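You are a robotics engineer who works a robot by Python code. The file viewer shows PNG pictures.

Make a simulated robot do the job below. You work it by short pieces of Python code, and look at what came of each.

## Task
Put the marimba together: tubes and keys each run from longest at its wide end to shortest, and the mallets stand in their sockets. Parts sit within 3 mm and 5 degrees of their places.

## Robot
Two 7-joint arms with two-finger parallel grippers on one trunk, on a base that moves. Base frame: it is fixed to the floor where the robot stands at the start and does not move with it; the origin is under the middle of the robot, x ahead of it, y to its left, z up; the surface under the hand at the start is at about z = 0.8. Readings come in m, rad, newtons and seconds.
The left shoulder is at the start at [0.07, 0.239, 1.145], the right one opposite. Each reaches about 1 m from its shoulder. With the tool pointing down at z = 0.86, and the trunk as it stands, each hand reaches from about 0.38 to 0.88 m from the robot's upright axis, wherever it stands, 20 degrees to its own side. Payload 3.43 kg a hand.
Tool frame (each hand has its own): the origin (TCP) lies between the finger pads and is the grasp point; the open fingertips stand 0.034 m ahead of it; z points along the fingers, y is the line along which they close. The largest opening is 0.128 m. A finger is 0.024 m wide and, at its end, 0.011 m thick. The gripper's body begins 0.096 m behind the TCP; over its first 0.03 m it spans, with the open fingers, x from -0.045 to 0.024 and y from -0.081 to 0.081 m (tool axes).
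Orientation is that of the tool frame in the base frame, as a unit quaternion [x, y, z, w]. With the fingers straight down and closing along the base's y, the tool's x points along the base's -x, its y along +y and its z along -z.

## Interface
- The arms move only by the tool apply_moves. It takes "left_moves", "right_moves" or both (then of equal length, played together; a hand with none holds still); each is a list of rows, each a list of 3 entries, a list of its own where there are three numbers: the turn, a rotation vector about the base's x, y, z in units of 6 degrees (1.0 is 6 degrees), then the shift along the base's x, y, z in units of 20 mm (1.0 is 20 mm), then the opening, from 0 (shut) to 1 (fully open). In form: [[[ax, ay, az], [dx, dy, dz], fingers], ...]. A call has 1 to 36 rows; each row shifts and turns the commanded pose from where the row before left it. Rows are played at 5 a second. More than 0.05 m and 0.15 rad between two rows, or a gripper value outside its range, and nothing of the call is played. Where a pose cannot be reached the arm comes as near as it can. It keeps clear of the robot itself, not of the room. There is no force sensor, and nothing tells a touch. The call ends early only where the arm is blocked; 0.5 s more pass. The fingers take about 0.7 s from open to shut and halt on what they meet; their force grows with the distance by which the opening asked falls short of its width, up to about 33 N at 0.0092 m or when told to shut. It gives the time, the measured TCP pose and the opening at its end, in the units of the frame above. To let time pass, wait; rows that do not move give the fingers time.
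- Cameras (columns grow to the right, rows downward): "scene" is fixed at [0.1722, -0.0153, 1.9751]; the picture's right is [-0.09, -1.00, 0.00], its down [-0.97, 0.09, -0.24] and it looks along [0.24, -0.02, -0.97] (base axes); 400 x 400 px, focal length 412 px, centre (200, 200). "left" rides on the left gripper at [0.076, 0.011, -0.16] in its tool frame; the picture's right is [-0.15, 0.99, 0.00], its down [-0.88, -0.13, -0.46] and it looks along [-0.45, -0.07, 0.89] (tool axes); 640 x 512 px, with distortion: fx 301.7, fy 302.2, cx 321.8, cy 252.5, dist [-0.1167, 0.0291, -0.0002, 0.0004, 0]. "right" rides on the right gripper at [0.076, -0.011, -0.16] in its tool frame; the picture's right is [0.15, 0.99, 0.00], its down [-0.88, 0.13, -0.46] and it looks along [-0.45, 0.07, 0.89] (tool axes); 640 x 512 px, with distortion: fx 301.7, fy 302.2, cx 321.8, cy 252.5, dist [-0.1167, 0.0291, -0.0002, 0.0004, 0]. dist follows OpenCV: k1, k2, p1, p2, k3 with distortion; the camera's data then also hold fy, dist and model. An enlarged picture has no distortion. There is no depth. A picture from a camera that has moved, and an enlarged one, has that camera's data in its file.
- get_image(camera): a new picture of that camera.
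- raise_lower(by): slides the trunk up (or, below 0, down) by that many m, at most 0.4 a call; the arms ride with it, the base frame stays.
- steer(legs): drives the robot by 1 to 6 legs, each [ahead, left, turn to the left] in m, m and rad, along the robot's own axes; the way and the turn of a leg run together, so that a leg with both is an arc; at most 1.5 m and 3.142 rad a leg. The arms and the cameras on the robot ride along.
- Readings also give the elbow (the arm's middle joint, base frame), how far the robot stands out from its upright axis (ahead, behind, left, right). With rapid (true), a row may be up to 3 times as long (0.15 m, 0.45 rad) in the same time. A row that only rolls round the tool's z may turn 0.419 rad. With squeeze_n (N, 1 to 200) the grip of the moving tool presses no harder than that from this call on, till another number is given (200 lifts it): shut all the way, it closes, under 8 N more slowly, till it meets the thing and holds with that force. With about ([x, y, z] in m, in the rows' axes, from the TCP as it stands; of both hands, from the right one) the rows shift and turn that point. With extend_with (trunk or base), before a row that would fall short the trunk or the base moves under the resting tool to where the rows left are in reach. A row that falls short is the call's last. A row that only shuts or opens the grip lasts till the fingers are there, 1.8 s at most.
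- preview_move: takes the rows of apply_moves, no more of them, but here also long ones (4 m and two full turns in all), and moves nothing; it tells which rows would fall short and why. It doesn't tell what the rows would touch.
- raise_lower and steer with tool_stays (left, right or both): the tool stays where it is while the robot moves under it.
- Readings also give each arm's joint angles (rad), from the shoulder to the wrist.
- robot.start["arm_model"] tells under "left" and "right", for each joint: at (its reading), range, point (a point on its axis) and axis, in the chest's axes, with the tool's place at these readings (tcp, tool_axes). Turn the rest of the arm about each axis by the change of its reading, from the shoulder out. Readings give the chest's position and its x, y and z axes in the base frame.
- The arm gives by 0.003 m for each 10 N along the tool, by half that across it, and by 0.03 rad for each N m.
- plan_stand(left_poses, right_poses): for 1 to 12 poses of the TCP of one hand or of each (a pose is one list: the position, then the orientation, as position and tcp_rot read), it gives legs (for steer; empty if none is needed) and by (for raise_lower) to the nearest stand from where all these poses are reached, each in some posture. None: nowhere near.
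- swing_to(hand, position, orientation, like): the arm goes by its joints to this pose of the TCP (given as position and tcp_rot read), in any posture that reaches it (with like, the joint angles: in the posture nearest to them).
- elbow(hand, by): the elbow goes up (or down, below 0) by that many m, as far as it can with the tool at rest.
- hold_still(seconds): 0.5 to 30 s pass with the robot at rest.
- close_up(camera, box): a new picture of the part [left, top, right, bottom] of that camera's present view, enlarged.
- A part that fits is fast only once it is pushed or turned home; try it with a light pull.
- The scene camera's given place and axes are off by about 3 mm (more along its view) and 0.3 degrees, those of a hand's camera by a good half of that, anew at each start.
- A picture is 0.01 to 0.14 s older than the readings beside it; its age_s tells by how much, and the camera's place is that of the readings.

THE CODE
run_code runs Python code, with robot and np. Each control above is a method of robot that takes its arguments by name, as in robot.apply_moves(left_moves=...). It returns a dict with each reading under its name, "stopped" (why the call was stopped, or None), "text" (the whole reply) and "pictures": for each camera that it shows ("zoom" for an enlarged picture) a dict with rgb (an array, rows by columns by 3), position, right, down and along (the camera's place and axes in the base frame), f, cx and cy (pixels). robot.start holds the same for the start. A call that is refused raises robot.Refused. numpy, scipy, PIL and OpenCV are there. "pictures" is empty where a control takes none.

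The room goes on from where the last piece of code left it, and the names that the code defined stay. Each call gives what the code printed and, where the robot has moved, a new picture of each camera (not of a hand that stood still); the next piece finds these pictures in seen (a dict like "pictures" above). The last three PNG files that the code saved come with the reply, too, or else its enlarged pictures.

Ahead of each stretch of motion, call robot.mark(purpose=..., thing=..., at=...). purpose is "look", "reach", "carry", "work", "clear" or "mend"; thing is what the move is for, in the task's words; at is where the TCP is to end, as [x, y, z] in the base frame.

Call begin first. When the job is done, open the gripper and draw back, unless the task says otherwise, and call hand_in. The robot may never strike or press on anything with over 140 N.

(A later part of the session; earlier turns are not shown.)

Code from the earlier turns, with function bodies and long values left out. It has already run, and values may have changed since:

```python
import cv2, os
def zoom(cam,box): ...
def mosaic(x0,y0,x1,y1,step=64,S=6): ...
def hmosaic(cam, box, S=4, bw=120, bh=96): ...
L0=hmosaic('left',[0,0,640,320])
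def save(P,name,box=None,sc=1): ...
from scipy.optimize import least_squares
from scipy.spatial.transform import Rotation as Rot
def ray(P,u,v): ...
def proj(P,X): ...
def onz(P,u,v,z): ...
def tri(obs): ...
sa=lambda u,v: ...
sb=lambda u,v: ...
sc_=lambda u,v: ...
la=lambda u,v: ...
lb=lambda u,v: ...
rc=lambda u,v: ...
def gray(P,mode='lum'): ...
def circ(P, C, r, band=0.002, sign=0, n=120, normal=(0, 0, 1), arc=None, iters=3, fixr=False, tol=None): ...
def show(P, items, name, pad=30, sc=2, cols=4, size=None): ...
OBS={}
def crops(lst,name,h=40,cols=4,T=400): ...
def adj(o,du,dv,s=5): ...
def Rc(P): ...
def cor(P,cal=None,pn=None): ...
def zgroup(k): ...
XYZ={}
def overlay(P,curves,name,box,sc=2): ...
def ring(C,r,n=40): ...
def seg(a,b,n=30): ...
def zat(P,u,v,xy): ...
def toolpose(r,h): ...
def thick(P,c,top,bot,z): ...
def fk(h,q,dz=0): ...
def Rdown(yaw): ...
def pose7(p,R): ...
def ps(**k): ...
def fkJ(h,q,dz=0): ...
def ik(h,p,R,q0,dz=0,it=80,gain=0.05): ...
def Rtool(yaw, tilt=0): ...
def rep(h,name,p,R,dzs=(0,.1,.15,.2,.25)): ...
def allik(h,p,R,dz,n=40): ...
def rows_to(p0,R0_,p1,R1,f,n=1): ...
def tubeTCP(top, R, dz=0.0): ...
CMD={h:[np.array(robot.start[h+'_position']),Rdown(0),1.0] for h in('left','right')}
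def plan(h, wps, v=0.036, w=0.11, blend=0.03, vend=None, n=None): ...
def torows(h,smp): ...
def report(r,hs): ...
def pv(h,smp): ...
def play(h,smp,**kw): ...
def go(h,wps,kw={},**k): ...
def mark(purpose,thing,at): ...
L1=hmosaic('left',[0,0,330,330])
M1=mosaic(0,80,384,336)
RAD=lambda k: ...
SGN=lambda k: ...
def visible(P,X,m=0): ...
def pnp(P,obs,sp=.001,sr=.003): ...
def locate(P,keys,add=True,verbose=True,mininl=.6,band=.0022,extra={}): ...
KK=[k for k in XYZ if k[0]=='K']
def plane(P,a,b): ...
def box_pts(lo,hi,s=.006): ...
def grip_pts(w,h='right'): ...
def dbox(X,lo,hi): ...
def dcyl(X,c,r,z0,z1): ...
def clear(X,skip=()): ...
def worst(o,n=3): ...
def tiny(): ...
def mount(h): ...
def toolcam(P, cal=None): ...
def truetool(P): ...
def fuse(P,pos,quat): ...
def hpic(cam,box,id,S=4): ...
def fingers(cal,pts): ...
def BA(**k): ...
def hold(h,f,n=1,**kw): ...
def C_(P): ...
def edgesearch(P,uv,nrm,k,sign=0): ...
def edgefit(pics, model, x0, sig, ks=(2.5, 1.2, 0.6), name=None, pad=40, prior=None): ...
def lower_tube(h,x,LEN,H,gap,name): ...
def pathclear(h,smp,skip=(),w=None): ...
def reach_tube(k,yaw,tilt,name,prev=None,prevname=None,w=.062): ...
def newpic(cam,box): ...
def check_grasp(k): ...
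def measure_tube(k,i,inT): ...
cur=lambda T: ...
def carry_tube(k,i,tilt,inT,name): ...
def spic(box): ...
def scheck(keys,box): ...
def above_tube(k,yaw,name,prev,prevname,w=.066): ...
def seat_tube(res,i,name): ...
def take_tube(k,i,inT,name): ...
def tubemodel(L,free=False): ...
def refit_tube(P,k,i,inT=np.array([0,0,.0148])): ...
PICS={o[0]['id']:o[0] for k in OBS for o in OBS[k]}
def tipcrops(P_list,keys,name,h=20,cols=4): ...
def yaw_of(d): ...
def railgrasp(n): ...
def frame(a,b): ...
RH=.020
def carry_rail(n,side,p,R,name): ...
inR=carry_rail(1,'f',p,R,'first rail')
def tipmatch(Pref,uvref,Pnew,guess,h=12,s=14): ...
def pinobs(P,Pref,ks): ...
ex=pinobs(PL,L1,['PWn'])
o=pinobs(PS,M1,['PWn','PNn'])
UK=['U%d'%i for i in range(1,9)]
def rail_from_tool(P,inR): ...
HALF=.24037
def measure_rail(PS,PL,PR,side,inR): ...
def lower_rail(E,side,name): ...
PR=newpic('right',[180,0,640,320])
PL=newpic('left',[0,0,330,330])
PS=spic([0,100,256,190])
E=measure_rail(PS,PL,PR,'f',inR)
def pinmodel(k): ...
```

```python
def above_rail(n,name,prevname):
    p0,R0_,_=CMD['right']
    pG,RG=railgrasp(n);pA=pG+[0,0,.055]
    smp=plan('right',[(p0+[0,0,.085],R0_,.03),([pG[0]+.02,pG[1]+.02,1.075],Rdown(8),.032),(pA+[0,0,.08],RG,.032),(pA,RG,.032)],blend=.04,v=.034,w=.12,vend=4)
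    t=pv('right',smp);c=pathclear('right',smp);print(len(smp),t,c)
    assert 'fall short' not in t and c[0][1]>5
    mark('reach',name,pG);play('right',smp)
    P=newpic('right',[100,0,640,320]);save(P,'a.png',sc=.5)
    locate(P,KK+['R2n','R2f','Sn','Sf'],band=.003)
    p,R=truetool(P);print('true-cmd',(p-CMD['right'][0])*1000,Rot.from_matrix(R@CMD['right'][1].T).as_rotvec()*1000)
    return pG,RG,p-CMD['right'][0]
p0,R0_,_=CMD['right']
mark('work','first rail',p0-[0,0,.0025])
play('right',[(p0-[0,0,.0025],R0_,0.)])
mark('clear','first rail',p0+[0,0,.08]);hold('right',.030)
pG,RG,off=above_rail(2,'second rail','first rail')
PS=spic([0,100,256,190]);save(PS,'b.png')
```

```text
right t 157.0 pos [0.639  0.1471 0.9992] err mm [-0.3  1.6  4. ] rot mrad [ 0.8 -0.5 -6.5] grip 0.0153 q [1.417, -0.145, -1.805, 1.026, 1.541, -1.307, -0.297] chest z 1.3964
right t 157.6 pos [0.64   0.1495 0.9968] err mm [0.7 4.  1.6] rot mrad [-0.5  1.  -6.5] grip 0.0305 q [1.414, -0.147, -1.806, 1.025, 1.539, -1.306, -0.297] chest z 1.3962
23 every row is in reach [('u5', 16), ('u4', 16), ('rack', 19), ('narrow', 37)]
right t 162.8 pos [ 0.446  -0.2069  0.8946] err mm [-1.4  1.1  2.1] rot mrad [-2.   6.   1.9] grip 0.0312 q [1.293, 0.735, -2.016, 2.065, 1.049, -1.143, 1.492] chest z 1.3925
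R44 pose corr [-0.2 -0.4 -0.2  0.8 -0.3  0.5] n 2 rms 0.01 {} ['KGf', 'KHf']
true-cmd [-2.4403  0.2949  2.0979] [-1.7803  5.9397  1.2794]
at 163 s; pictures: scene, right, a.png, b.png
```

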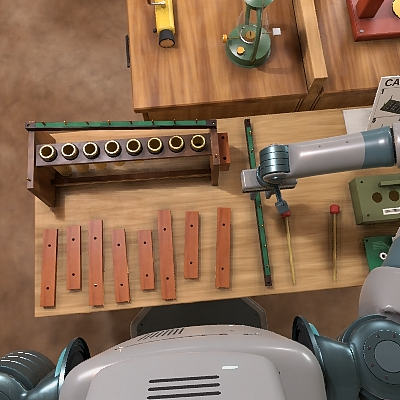

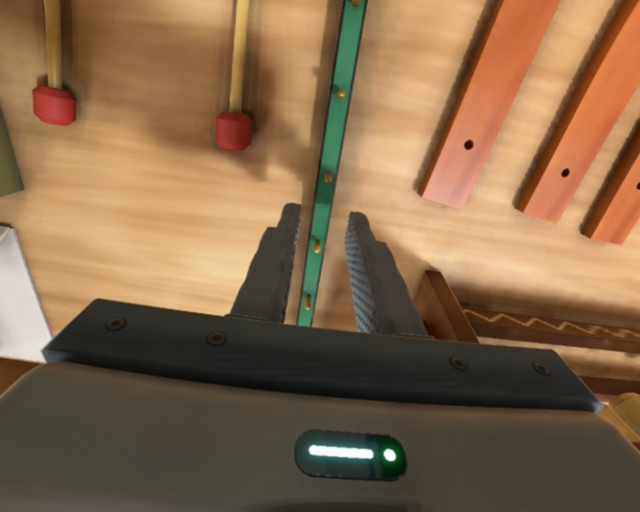

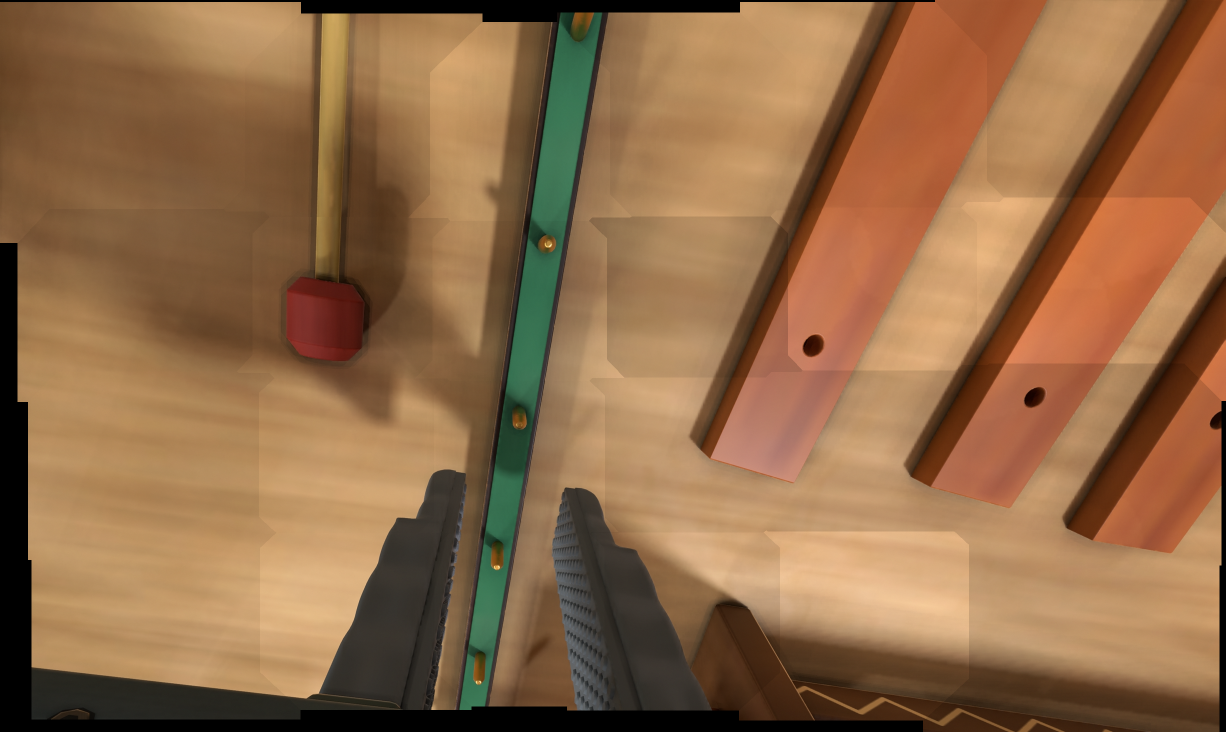

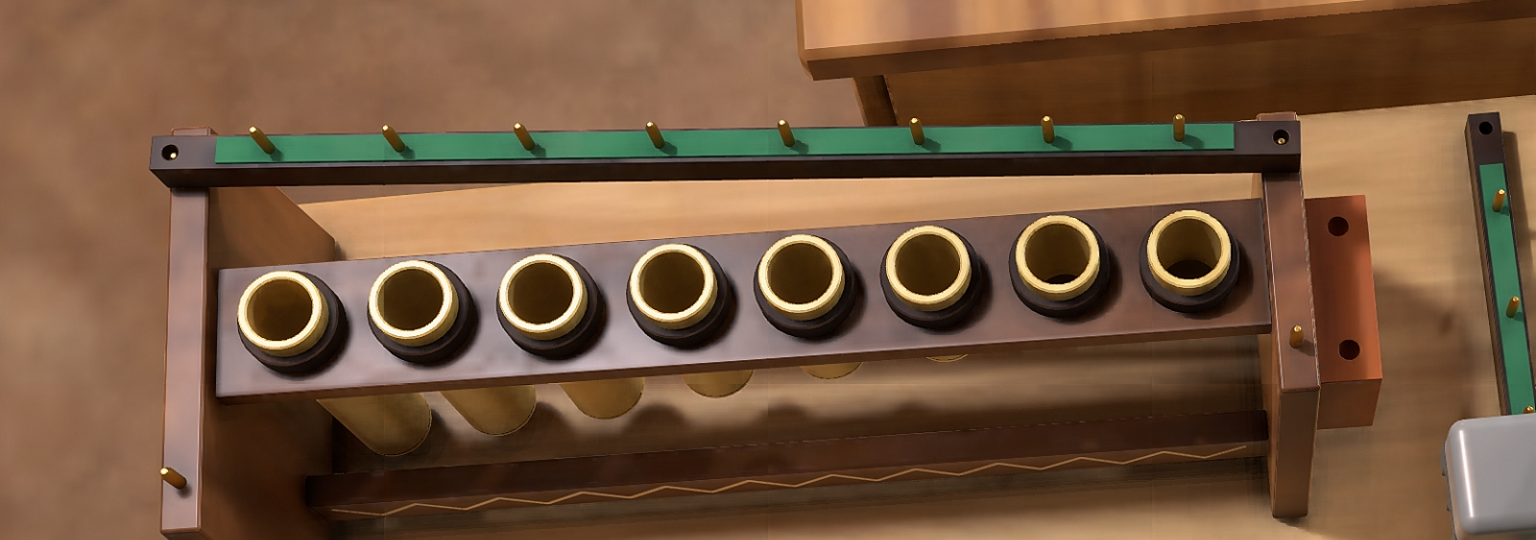

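```python
pG2=pG-off*[.7,1,.6]
mark('reach','second rail',pG2)
r=go('right',[(pG2+[0,0,.03],RG,None),(pG2,RG,None)],v=.015,blend=.005)
assert abs(r['right_position'][2]-pG2[2])<.004
r=hold('right',0.0);assert .013<r['right_grip_width']<.018
P=newpic('right',[100,0,640,320]);PG2=P
locate(P,KK,band=.003)
p,R=truetool(P);print('true-cmd',(p-CMD['right'][0])*1000,Rot.from_matrix(R@CMD['right'][1].T).as_rotvec()*1000)
Q=C_(spic([220,105,284,297]));keep={k:XYZ[k].copy() for k in('R2n','R2f')}
for k in keep:
    C,r_,inl=circ(Q,XYZ[k],.00343,.002,sign=1);print(k,(C-XYZ[k])*1000,inl)
    if inl>.8:XYZ[k]=C
inR=carry_rail(2,'n',p,R,'second rail')
PR=newpic('right',[180,0,640,320]);PL=newpic('left',[0,0,330,330]);PS=spic([0,100,256,190])
locate(PL,KK,band=.003,extra=pinobs(PL,L1,['PWn']));locate(PR,KK,band=.003)
E=measure_rail(PS,PL,PR,'n',inR)
save(PS,'b.png');save(PL,'c.png',[400,600,1200,1350])
```

```text
right t 165.0 pos [ 0.4473 -0.2062  0.8374] err mm [-1.8  2.1  1.2] rot mrad [-0.   6.   1.9] grip 0.0312 q [1.203, 0.689, -2.037, 1.939, 0.986, -1.068, 1.473] chest z 1.393
right t 165.5 pos [ 0.4474 -0.2061  0.837 ] err mm [-1.7  2.2  0.8] rot mrad [-2.   6.   1.9] grip 0.0153 q [1.201, 0.688, -2.037, 1.937, 0.986, -1.068, 1.473] chest z 1.393
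R46 pose corr [-0.4  0.3 -0.1 -0.5  0.3  0.4] n 2 rms 0.01 {} ['KGf', 'KHf']
true-cmd [-1.2023  2.1078  1.0121] [-1.2736  4.7561  1.168 ]
R2n [-0.0452  2.0346  0.    ] 1.0
R2f [-0.0471  2.1157  0.    ] 1.0
31 every row is in reach [('pins', 7), ('wide', 23), ('narrow', 23), ('u8', 26), ('u7', 29)] [('table', 8), ('narrow', 28), ('u5', 31), ('u4', 31)]
right t 172.6 pos [0.5244 0.1499 1.0253] err mm [-0.3  1.3  0.2] rot mrad [-3.7 -4.4 -2.6] grip 0.0153 q [1.511, -0.077, -1.848, 1.508, 1.518, -1.302, -0.005] chest z 1.3914
L49 pose corr [ 0.5  0.  -0.4  0.6  0.1 -0.3] n 4 rms 0.02 {} ['KAf', 'KBf', 'KCf', 'KDf']
R48 pose corr [ 0.6  0.5 -0.2  0.6 -0.   2.2] n 12 rms 0.03 {} ['KBn', 'KCf', 'KCn', 'KDf', 'KDn', 'KEf', 'KEn', 'KFf', 'KFn', 'KGf', 'KGn', 'KHn']
M50 1 3.65 1.0
M50 -1 3.51 1.0
L49 1 3.56 1.0
vs hand [-0.0382 -0.0501  0.19   -1.448  -0.0513  0.136 ] res [ 0.4  0.2 -0.8  0.1 -0.2  0.3]
W hole mouth - pin tip [-0.4845 -0.0112  7.8014]
N hole mouth - pin tip [-1.0951  0.1782 10.6822]
roll -3.4013508420499705
at 173 s; pictures: scene, right, a.png, b.png, c.png
```

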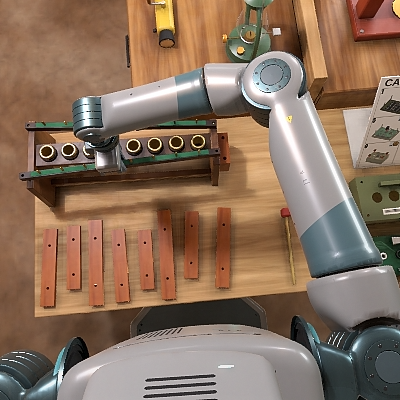

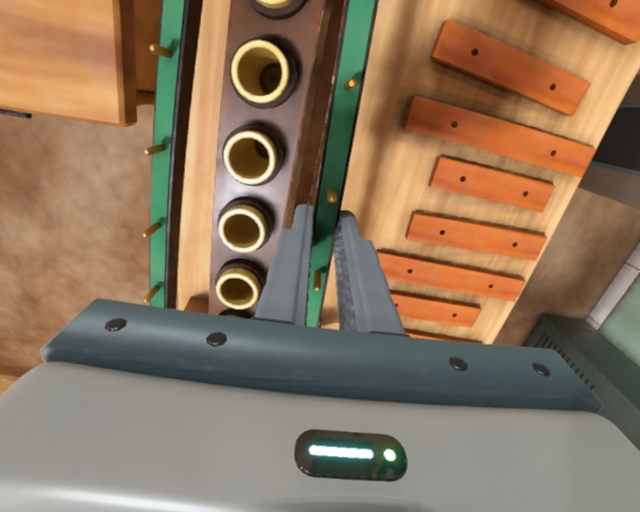

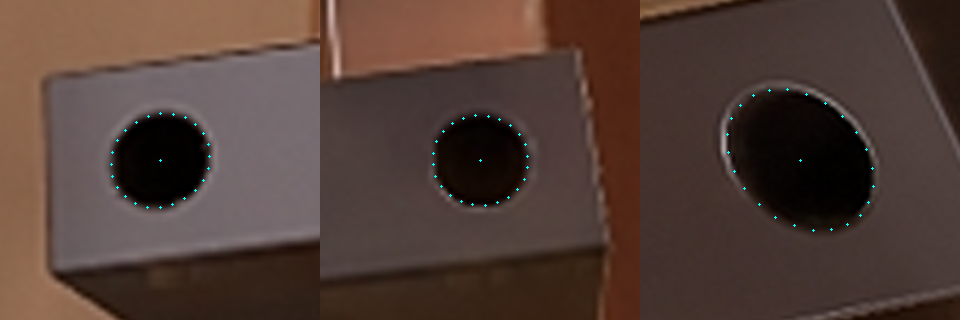

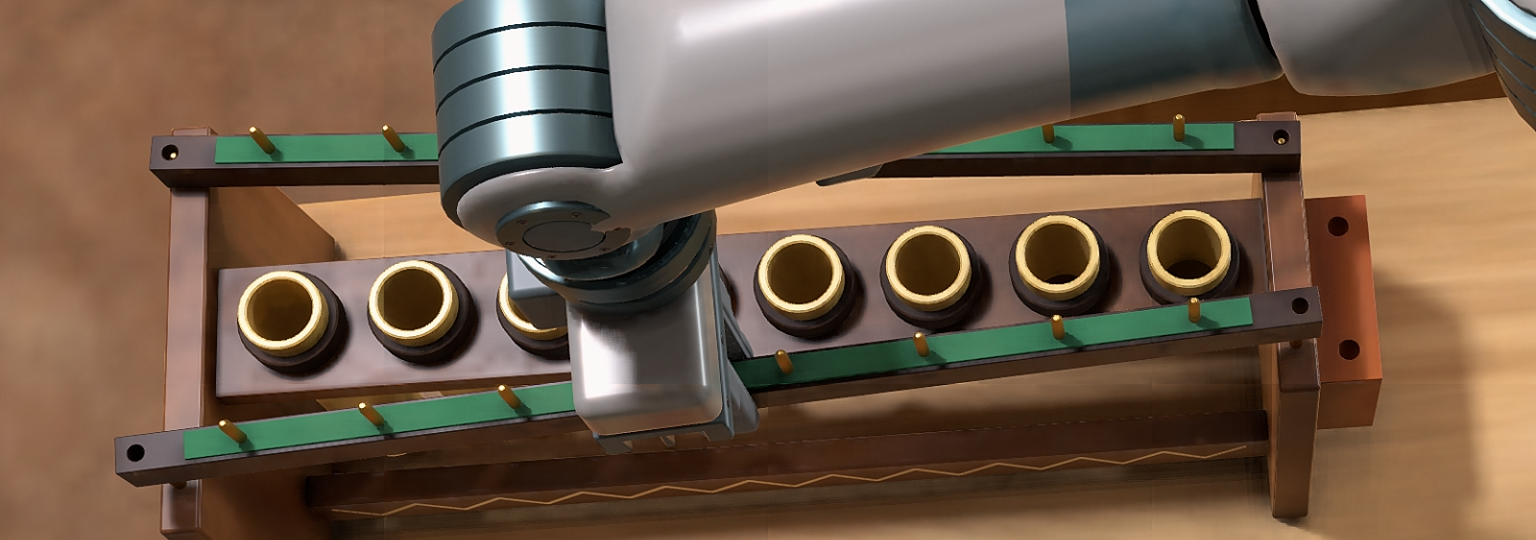

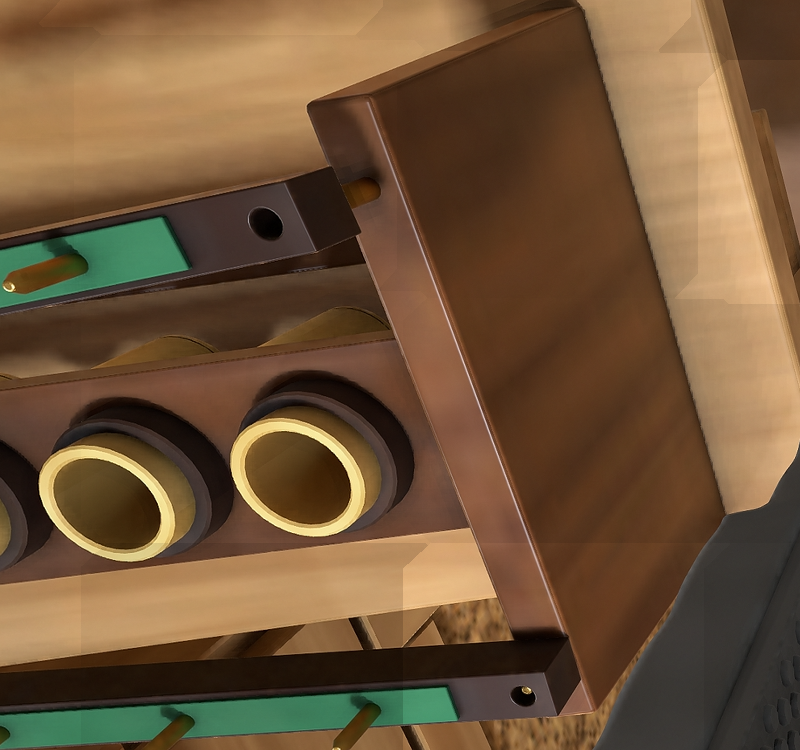

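```python
r=lower_rail(E,'n','second rail')
PR=newpic('right',[180,0,640,320]);PL=newpic('left',[0,0,330,330]);PS=spic([0,100,256,190])
locate(PL,KK,band=.003);locate(PR,KK,band=.003)
E=measure_rail(PS,PL,PR,'n',inR)
save(PS,'b.png');save(PL,'c.png',[400,600,1200,1350])
```

```text
corr [ 0.7898 -0.0835 -9.2418] [5.9882 0.2231 1.2547]
right t 175.1 pos [0.5254 0.1501 1.0088] err mm [-0.1  1.6 10.4] rot mrad [-11.1  -3.2  -1.1] grip 0.0153 q [1.48, -0.084, -1.861, 1.475, 1.497, -1.29, -0.031] chest z 1.3913
L52 pose corr [ 0.5  0.1 -1.   1.5 -1.5 -0.6] n 4 rms 0.03 {} ['KAf', 'KBf', 'KCf', 'KDf']
R51 pose corr [ 0.8 -0.3  1.2  0.9 -2.2 -2. ] n 11 rms 0.02 {} ['KBn', 'KCf', 'KCn', 'KDf', 'KDn', 'KEf', 'KEn', 'KFf', 'KFn', 'KGf', 'KGn']
M53 1 3.66 1.0
M53 -1 3.53 1.0
L52 1 3.58 0.9
vs hand [  0.3662   0.1344  -0.6537 -27.6955  -1.1706   0.4852] res [ 0.6 -1.6 -1.5  0.3 -0.8 -1. ]
W hole mouth - pin tip [  0.0159  -0.4054 -17.1455]
N hole mouth - pin tip [ 2.6768  0.1677 -1.243 ]
roll -5.710809081271954
at 175 s; pictures: scene, right, a.png, b.png, c.png
```

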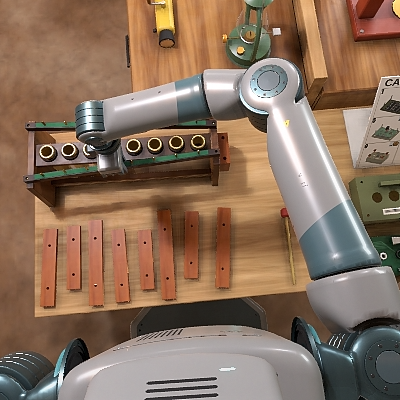

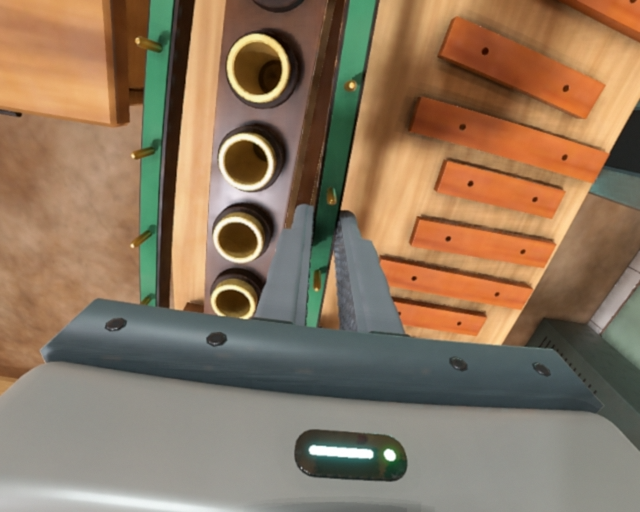

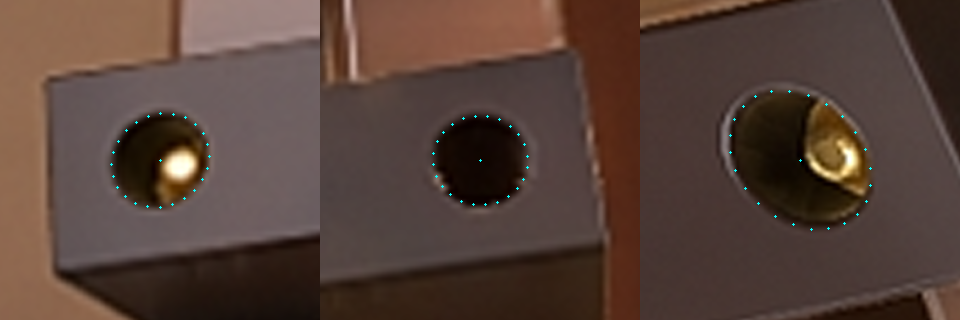

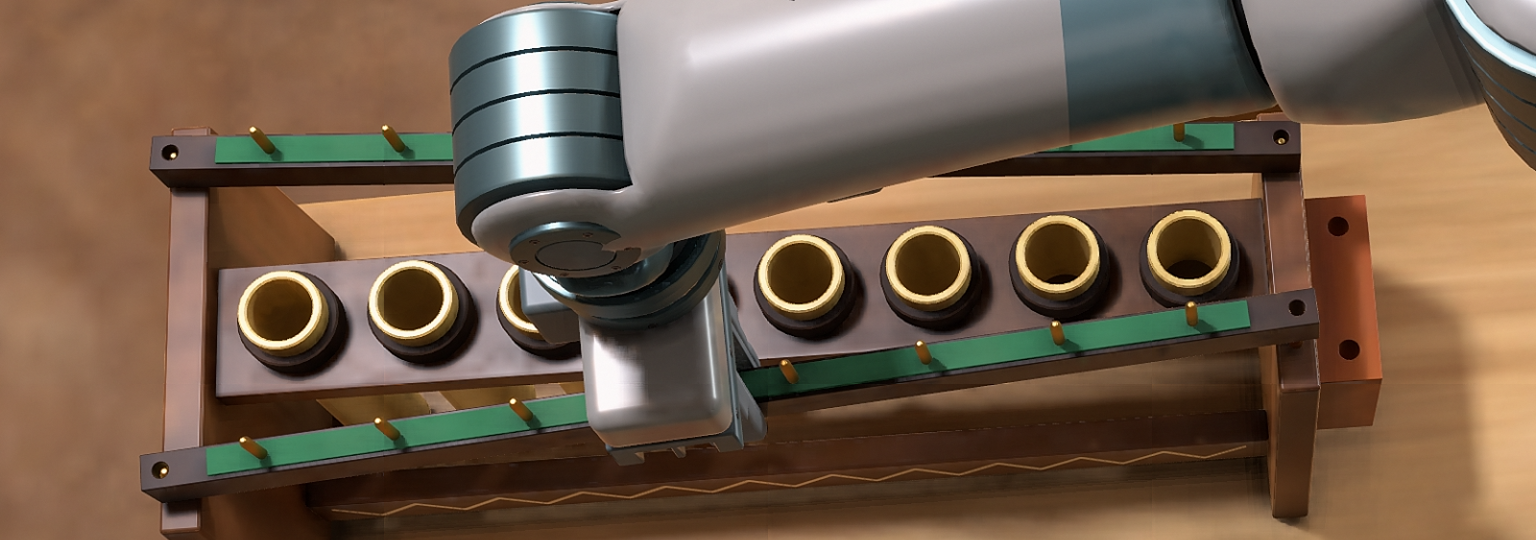

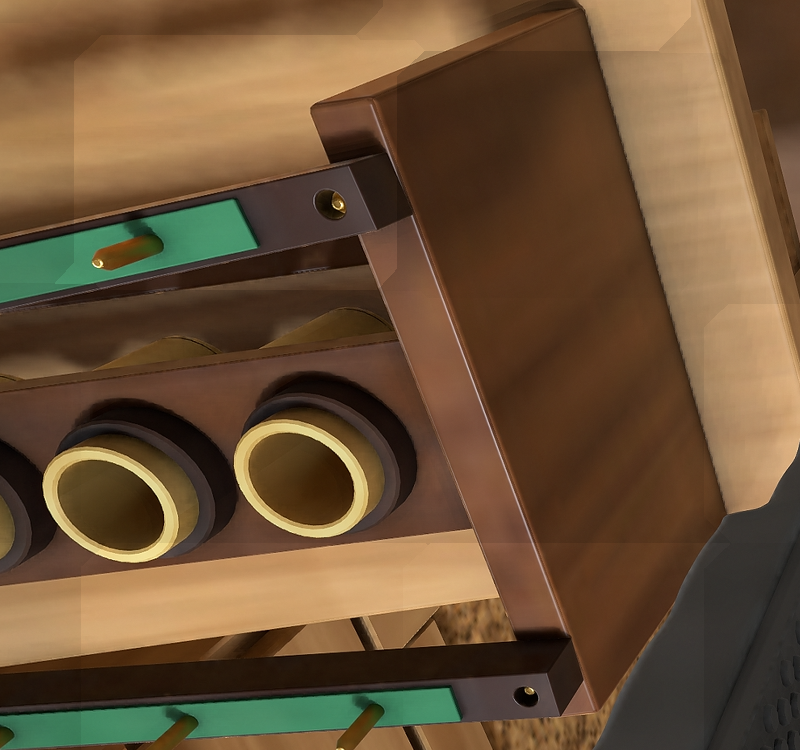

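```python
p0,R0_,_=CMD['right']
R=Rot.from_rotvec([0,0,-.005]).as_matrix()@R0_
mark('mend','second rail',p0+[-.0013,0,.013])
r=play('right',[(p0+[0,0,.005],R0_,0.),(p0+[0,0,.010],R0_,0.),(p0+[-.0006,0,.0125],R,0.),(p0+[-.0013,0,.013],R,0.)])
def railpics(side):
    PR=newpic('right',[180,0,640,320]);PL=newpic('left',[0,0,330,330]);PS=spic([0,100,256,190])
    locate(PL,KK,band=.003);locate(PR,KK,band=.003);return PS,PL,PR
def measure_rail(PS,PL,PR,side,inR,pitch0=0):
    c,Rr_=rail_from_tool(PR,inR);Rr_=Rot.from_rotvec([pitch0,0,0]).as_matrix()@Rr_;ob=[];items=[]
    for P,s in((PS,1),(PS,-1),(PL,1)):
        Q=C_(P);X=c+Rr_[:,0]*HALF*s
        C,r_,inl=circ(Q,X,.00343,.003,sign=1,n=60,fixr=True,iters=5);C,r_,inl=circ(Q,C,.00343,.001,sign=1,n=60)
        print(P['id'],s,round(r_*1000,2),inl);items.append((Q,C,r_))
        if inl>.6 and abs(r_-.00343)<.0004:ob.append((Q,s,proj(Q,C)))
    show(None,items,'a.png',cols=3,pad=20)
    def ends(x):
        R2=Rot.from_rotvec(x[3:]).as_matrix()@Rr_;return c+x[:3],R2
    def res(x):
        cc,R2=ends(x)
        return np.concatenate([(proj(Q,cc+R2[:,0]*HALF*s)-uv)*np.linalg.norm(cc+R2[:,0]*HALF*s-Q['position'])/Q['f']/.00012 for Q,s,uv in ob]+[x[:3]/[.0003,.0008,.0005],x[3:]/[.03,.005,.005]])
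    f=least_squares(res,np.zeros(6),x_scale=1e-3);cc,R2=ends(f.x)
    print('vs hand',f.x*1000,'res',f.fun[:-6].round(1))
    E={e:cc+R2[:,0]*HALF*s-R2[:,2]*RH for e,s in(('W',1),('N',-1))}
    for e in E:print(e,'hole mouth - pin tip',(E[e]-XYZ['P'+e+side])*1000)
    return E
PS,PL,PR=railpics('n');E=measure_rail(PS,PL,PR,'n',inR,-.018)
save(PS,'b.png');save(PL,'c.png',[400,600,1200,1350])
```

```text
right t 176.2 pos [0.524  0.1505 1.0111] err mm [-0.2  2.  -0.3] rot mrad [-2.7 -0.2 -4.6] grip 0.0153 q [1.494, -0.079, -1.866, 1.496, 1.506, -1.278, -0.01] chest z 1.393
L55 pose corr [ 0.6 -0.  -0.8  1.5 -0.3 -0.5] n 4 rms 0.03 {} ['KAf', 'KBf', 'KCf', 'KDf']
R54 pose corr [-0.1 -0.1 -0.8  0.3  2.1 -3.3] n 11 rms 0.03 {} ['KBn', 'KCf', 'KCn', 'KDf', 'KDn', 'KEf', 'KEn', 'KFf', 'KFn', 'KGf', 'KGn']
M56 1 3.62 1.0
M56 -1 3.54 1.0
L55 1 3.61 0.9666666666666667
vs hand [  0.0847   0.2217   0.363  -14.8852  -0.0535  -1.7041] res [ 0.9 -0.6 -1.4  0.2 -0.4 -0.4]
W hole mouth - pin tip [ -0.1504   0.1991 -11.5555]
N hole mouth - pin tip [-1.3468  0.5782  2.9485]
at 176 s; pictures: scene, right, a.png, b.png, c.png
```

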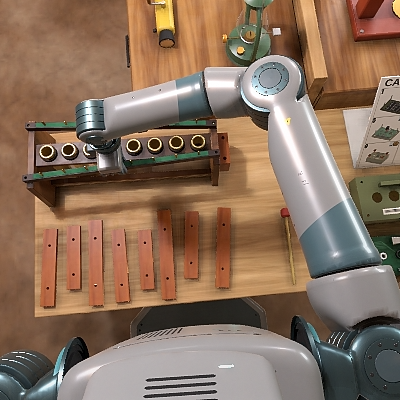

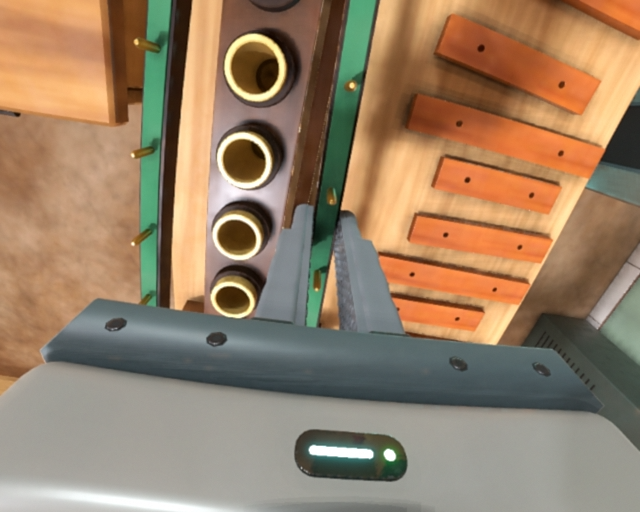

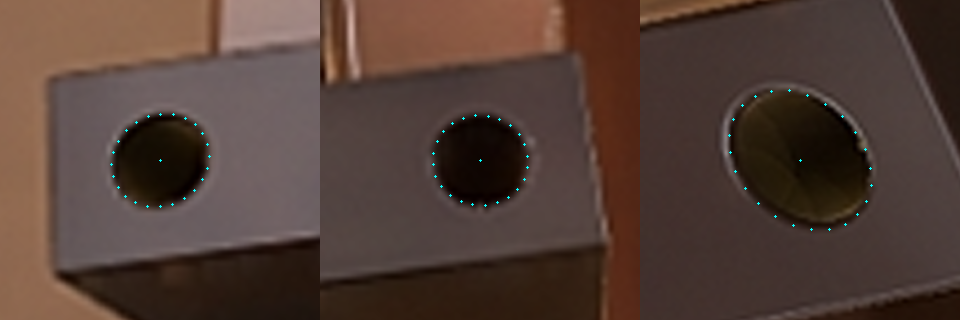

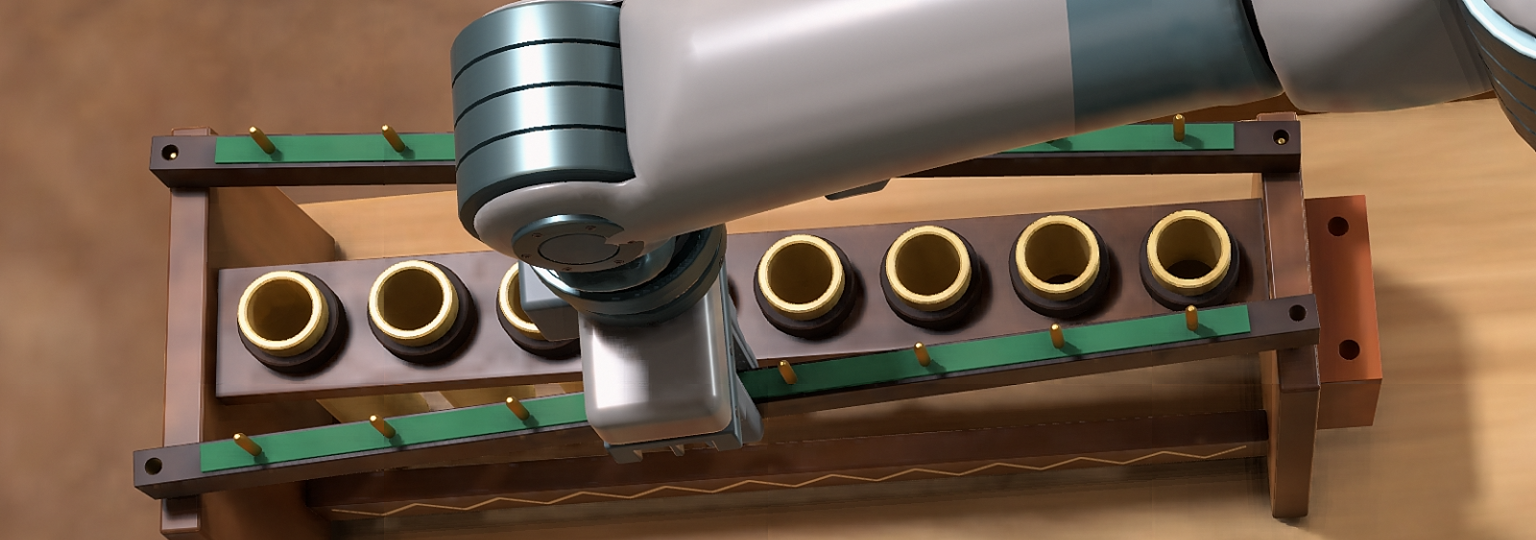

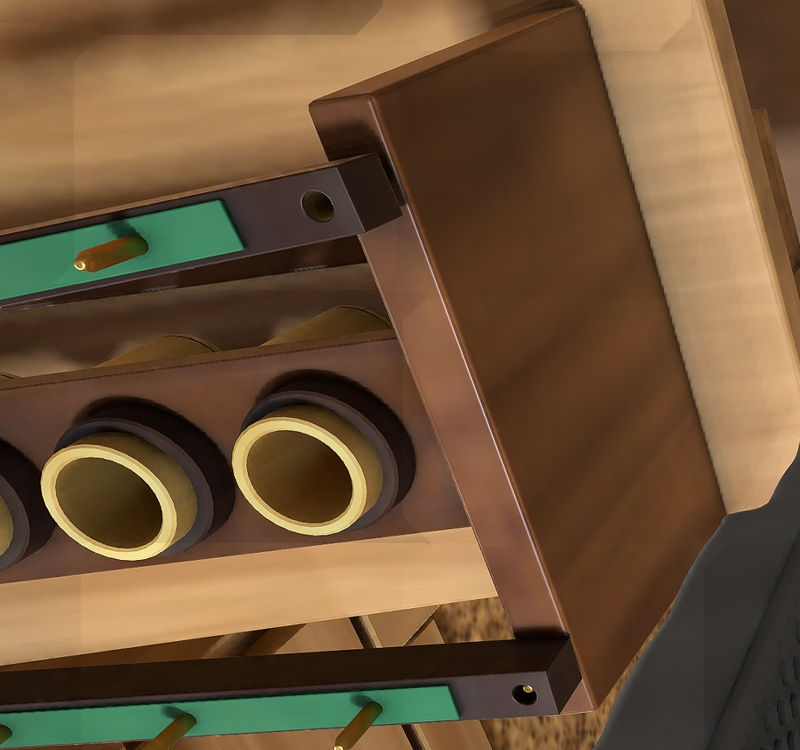

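```python
def rot_about(p,R,c,rv):
    Q=Rot.from_rotvec(rv).as_matrix();return c+Q@(p-c),Q@R
p0,R0_,_=CMD['right'];ax=np.cross((E['W']-E['N'])/np.linalg.norm(E['W']-E['N']),[0,0,1]);print(ax)
piv=E['W']+(p0-truetool(PR)[0])
smp=[]
for a in(.003,.006,.009,.012,.015):
    p,R=rot_about(p0,R0_,piv,ax*a+[0,0,.0015]);smp.append((p+[.0001,-.0002,0],R,0.))
mark('mend','second rail',smp[-1][0]);r=play('right',smp)
PS,PL,PR=railpics('n');E=measure_rail(PS,PL,PR,'n',inR,-.030)
save(PS,'b.png')
```

```text
[ 0.9989  0.0348 -0.    ]
right t 177.6 pos [0.5246 0.1482 1.0103] err mm [-0.1  0.5  2.5] rot mrad [-4.9 -1.9 -3.2] grip 0.0153 q [1.489, -0.068, -1.864, 1.503, 1.499, -1.265, -0.014] chest z 1.393
L58 pose corr [ 0.6 -0.  -0.9  1.7 -0.3 -0.6] n 4 rms 0.02 {} ['KAf', 'KBf', 'KCf', 'KDf']
R57 pose corr [-0.1  0.5  0.6  0.4  2.1 -0.8] n 11 rms 0.02 {} ['KBn', 'KCf', 'KCn', 'KDf', 'KDn', 'KEf', 'KEn', 'KFf', 'KFn', 'KGf', 'KGn']
M59 1 3.67 1.0
M59 -1 3.52 1.0
L58 1 3.61 0.9666666666666667
vs hand [ 0.0496  0.257   0.319  -2.4103 -0.0327 -1.895 ] res [ 0.7 -0.6 -1.   0.2 -0.3 -0.4]
W hole mouth - pin tip [ -0.1545  -0.4225 -10.2926]
N hole mouth - pin tip [-1.0031 -0.1794 -2.0441]
at 178 s; pictures: scene, a.png, b.png
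```

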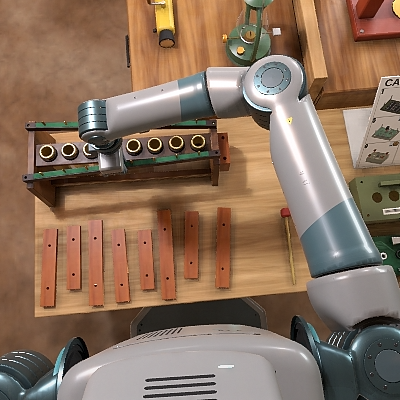

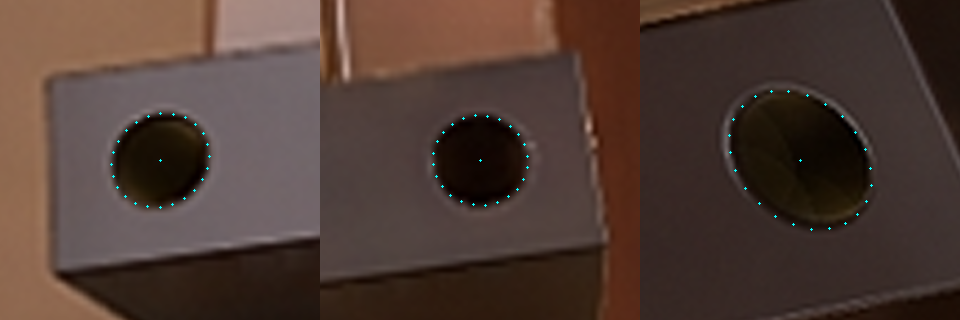

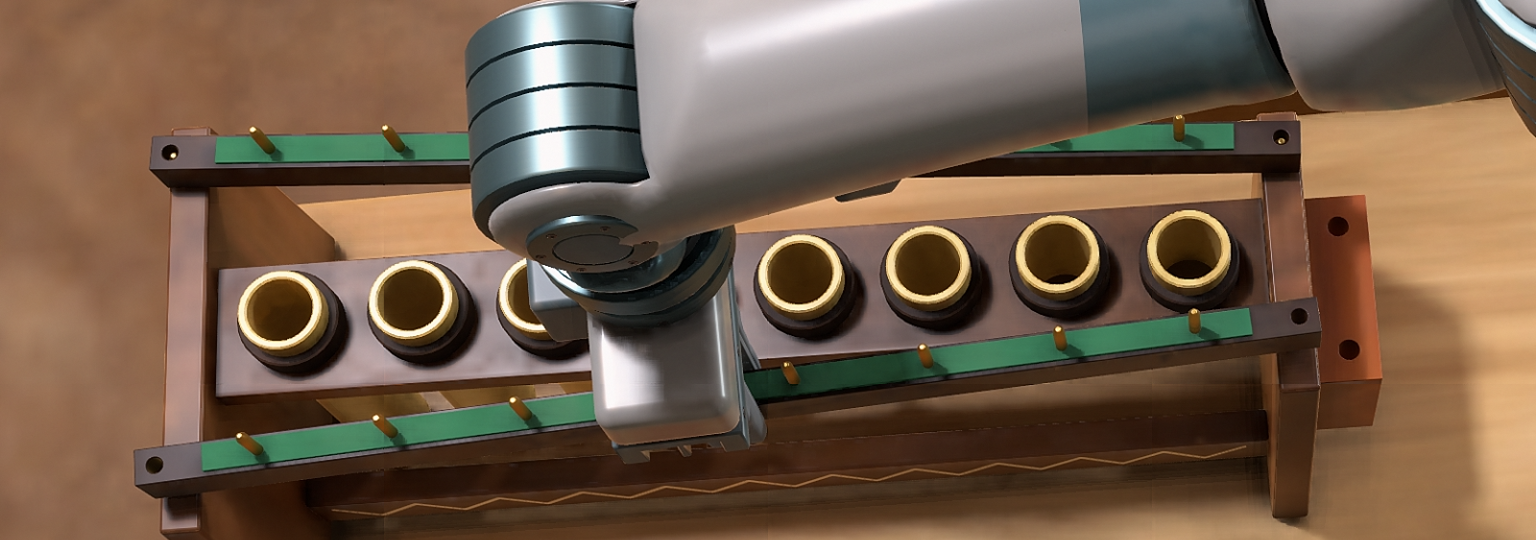

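```python
p0,R0_,_=CMD['right'];piv=E['W']+(p0-truetool(PR)[0])
smp=[]
for s in(.15,.3,.5,.7,.88,1.):
    p,R=rot_about(p0,R0_,piv,ax*.013*s+[0,0,.001]);smp.append((p+[.0002,.0002,-.0066*s],R,0.))
mark('carry','second rail',smp[-1][0]);r=play('right',smp)
PS,PL,PR=railpics('n');E=measure_rail(PS,PL,PR,'n',inR,-.030)
save(PS,'b.png')
```

```text
right t 179.1 pos [0.524  0.149  0.9991] err mm [-1.1  1.7  1. ] rot mrad [-5.3  2.2 -1.3] grip 0.0153 q [1.471, -0.061, -1.869, 1.501, 1.484, -1.246, -0.019] chest z 1.3922
L61 pose corr [ 1.   0.2 -0.8  0.7 -0.7 -0.6] n 4 rms 0.02 {} ['KAf', 'KBf', 'KCf', 'KDf']
R60 pose corr [-0.1  0.6 -0.4  2.8 -0.8 -0.1] n 12 rms 0.05 {} ['KBf', 'KBn', 'KCf', 'KCn', 'KDf', 'KDn', 'KEf', 'KEn', 'KFf', 'KFn', 'KGf', 'KGn']
M62 1 3.75 1.0
M62 -1 3.53 1.0
L61 1 3.59 0.8
vs hand [-0.0525  0.1794  0.143  -1.1976 -0.0061 -1.1803] res [ 0.4  0.1 -0.6  0.  -0.2  0.2]
W hole mouth - pin tip [ -0.2469  -0.4446 -17.2398]
N hole mouth - pin tip [ -0.5475  -0.2473 -14.9848]
at 179 s; pictures: scene, right, a.png, b.png
```

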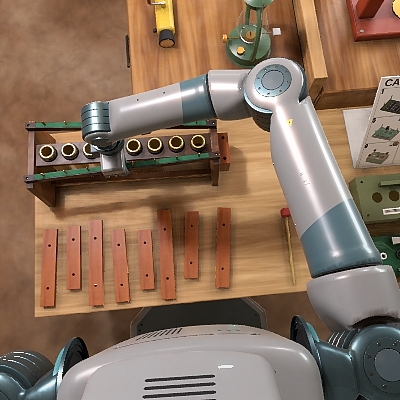

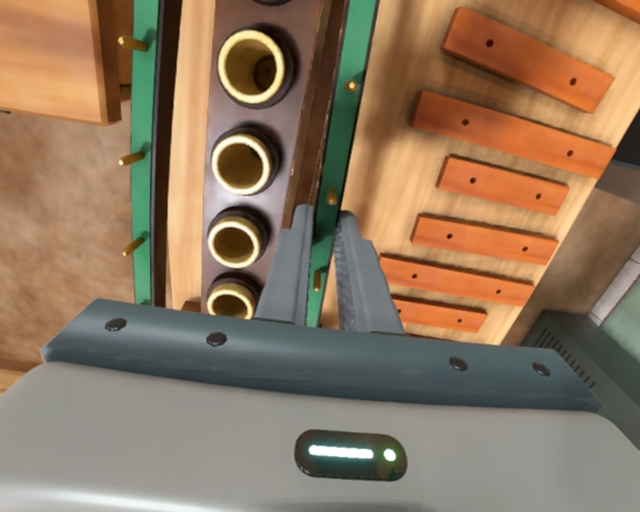

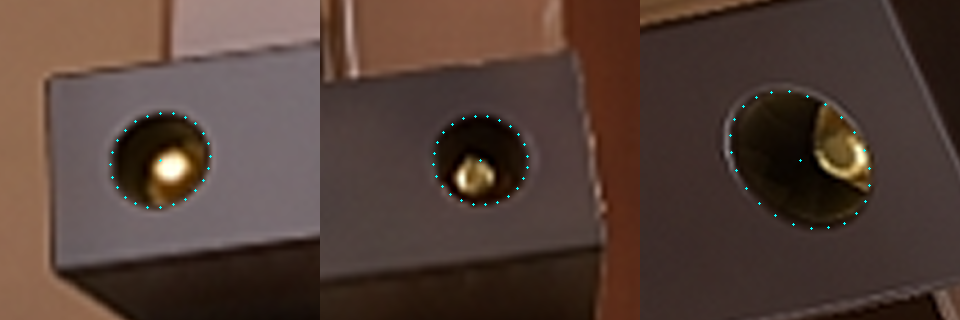

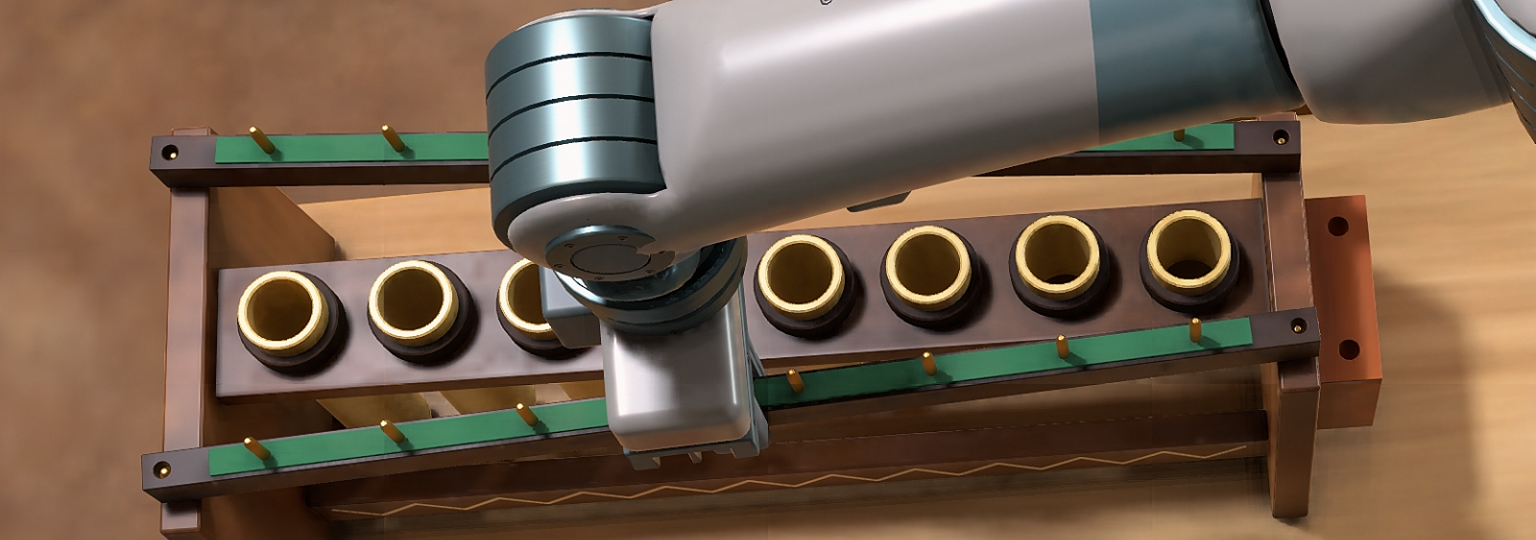

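```python
p0,R0_,_=CMD['right']
mark('work','second rail',p0-[0,0,.0015])
play('right',[(p0-[0,0,.0015],R0_,0.)])
mark('clear','second rail',p0+[0,0,.055]);r=hold('right',.030)
up=r['trunk travel left (down, up)'][1];by=round(min(.055,up-.008),3);print(up,by)
r=robot.raise_lower(by=by)
for h in CMD:CMD[h][0]=CMD[h][0]+[0,0,by]
report(r,['left','right'])
PL=newpic('left',[0,0,330,330]);locate(PL,KK,band=.003)
PR=newpic('right',[100,0,640,320]);locate(PR,KK+['KAn'],band=.003);save(PR,'a.png',sc=.6);save(PL,'b.png',sc=.6)
```

```text
right t 179.3 pos [0.524  0.149  0.9991] err mm [-1.1  1.7  2.5] rot mrad [-3.8  0.8 -1.4] grip 0.0153 q [1.471, -0.061, -1.869, 1.501, 1.484, -1.246, -0.019] chest z 1.3922
right t 180.0 pos [0.5249 0.1486 0.9975] err mm [-0.2  1.3  0.9] rot mrad [-5.3  2.2 -1.3] grip 0.0304 q [1.466, -0.061, -1.871, 1.497, 1.482, -1.244, -0.021] chest z 1.3924
0.066 0.055
left t 181.3 pos [0.5585 0.5601 1.173 ] err mm [-1.5  0.1 -2. ] rot mrad [ 2.  4. -2.] grip 0.0544 q [1.648, 1.267, -1.763, 1.616, -1.559, 1.452, -2.796] chest z 1.447
right t 181.3 pos [0.5251 0.1499 1.0517] err mm [-0.   2.6  0.1] rot mrad [-5.3  2.2 -1.3] grip 0.0304 q [1.466, -0.061, -1.869, 1.497, 1.48, -1.246, -0.021] chest z 1.447
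L63 pose corr [ 0.4  0.4 -0.2 -0.5  0.3 -0. ] n 6 rms 0.02 {} ['KAf', 'KBf', 'KCf', 'KDf', 'KEf', 'KFf']
R64 pose corr [ 0.7 -0.5 -0.4 -0.3  0.1  0.9] n 12 rms 0.03 {} ['KBn', 'KCf', 'KCn', 'KDf', 'KDn', 'KEf', 'KEn', 'KFf', 'KFn', 'KGf', 'KGn', 'KHn']
at 181 s; pictures: scene, right, left, a.png, b.png
```

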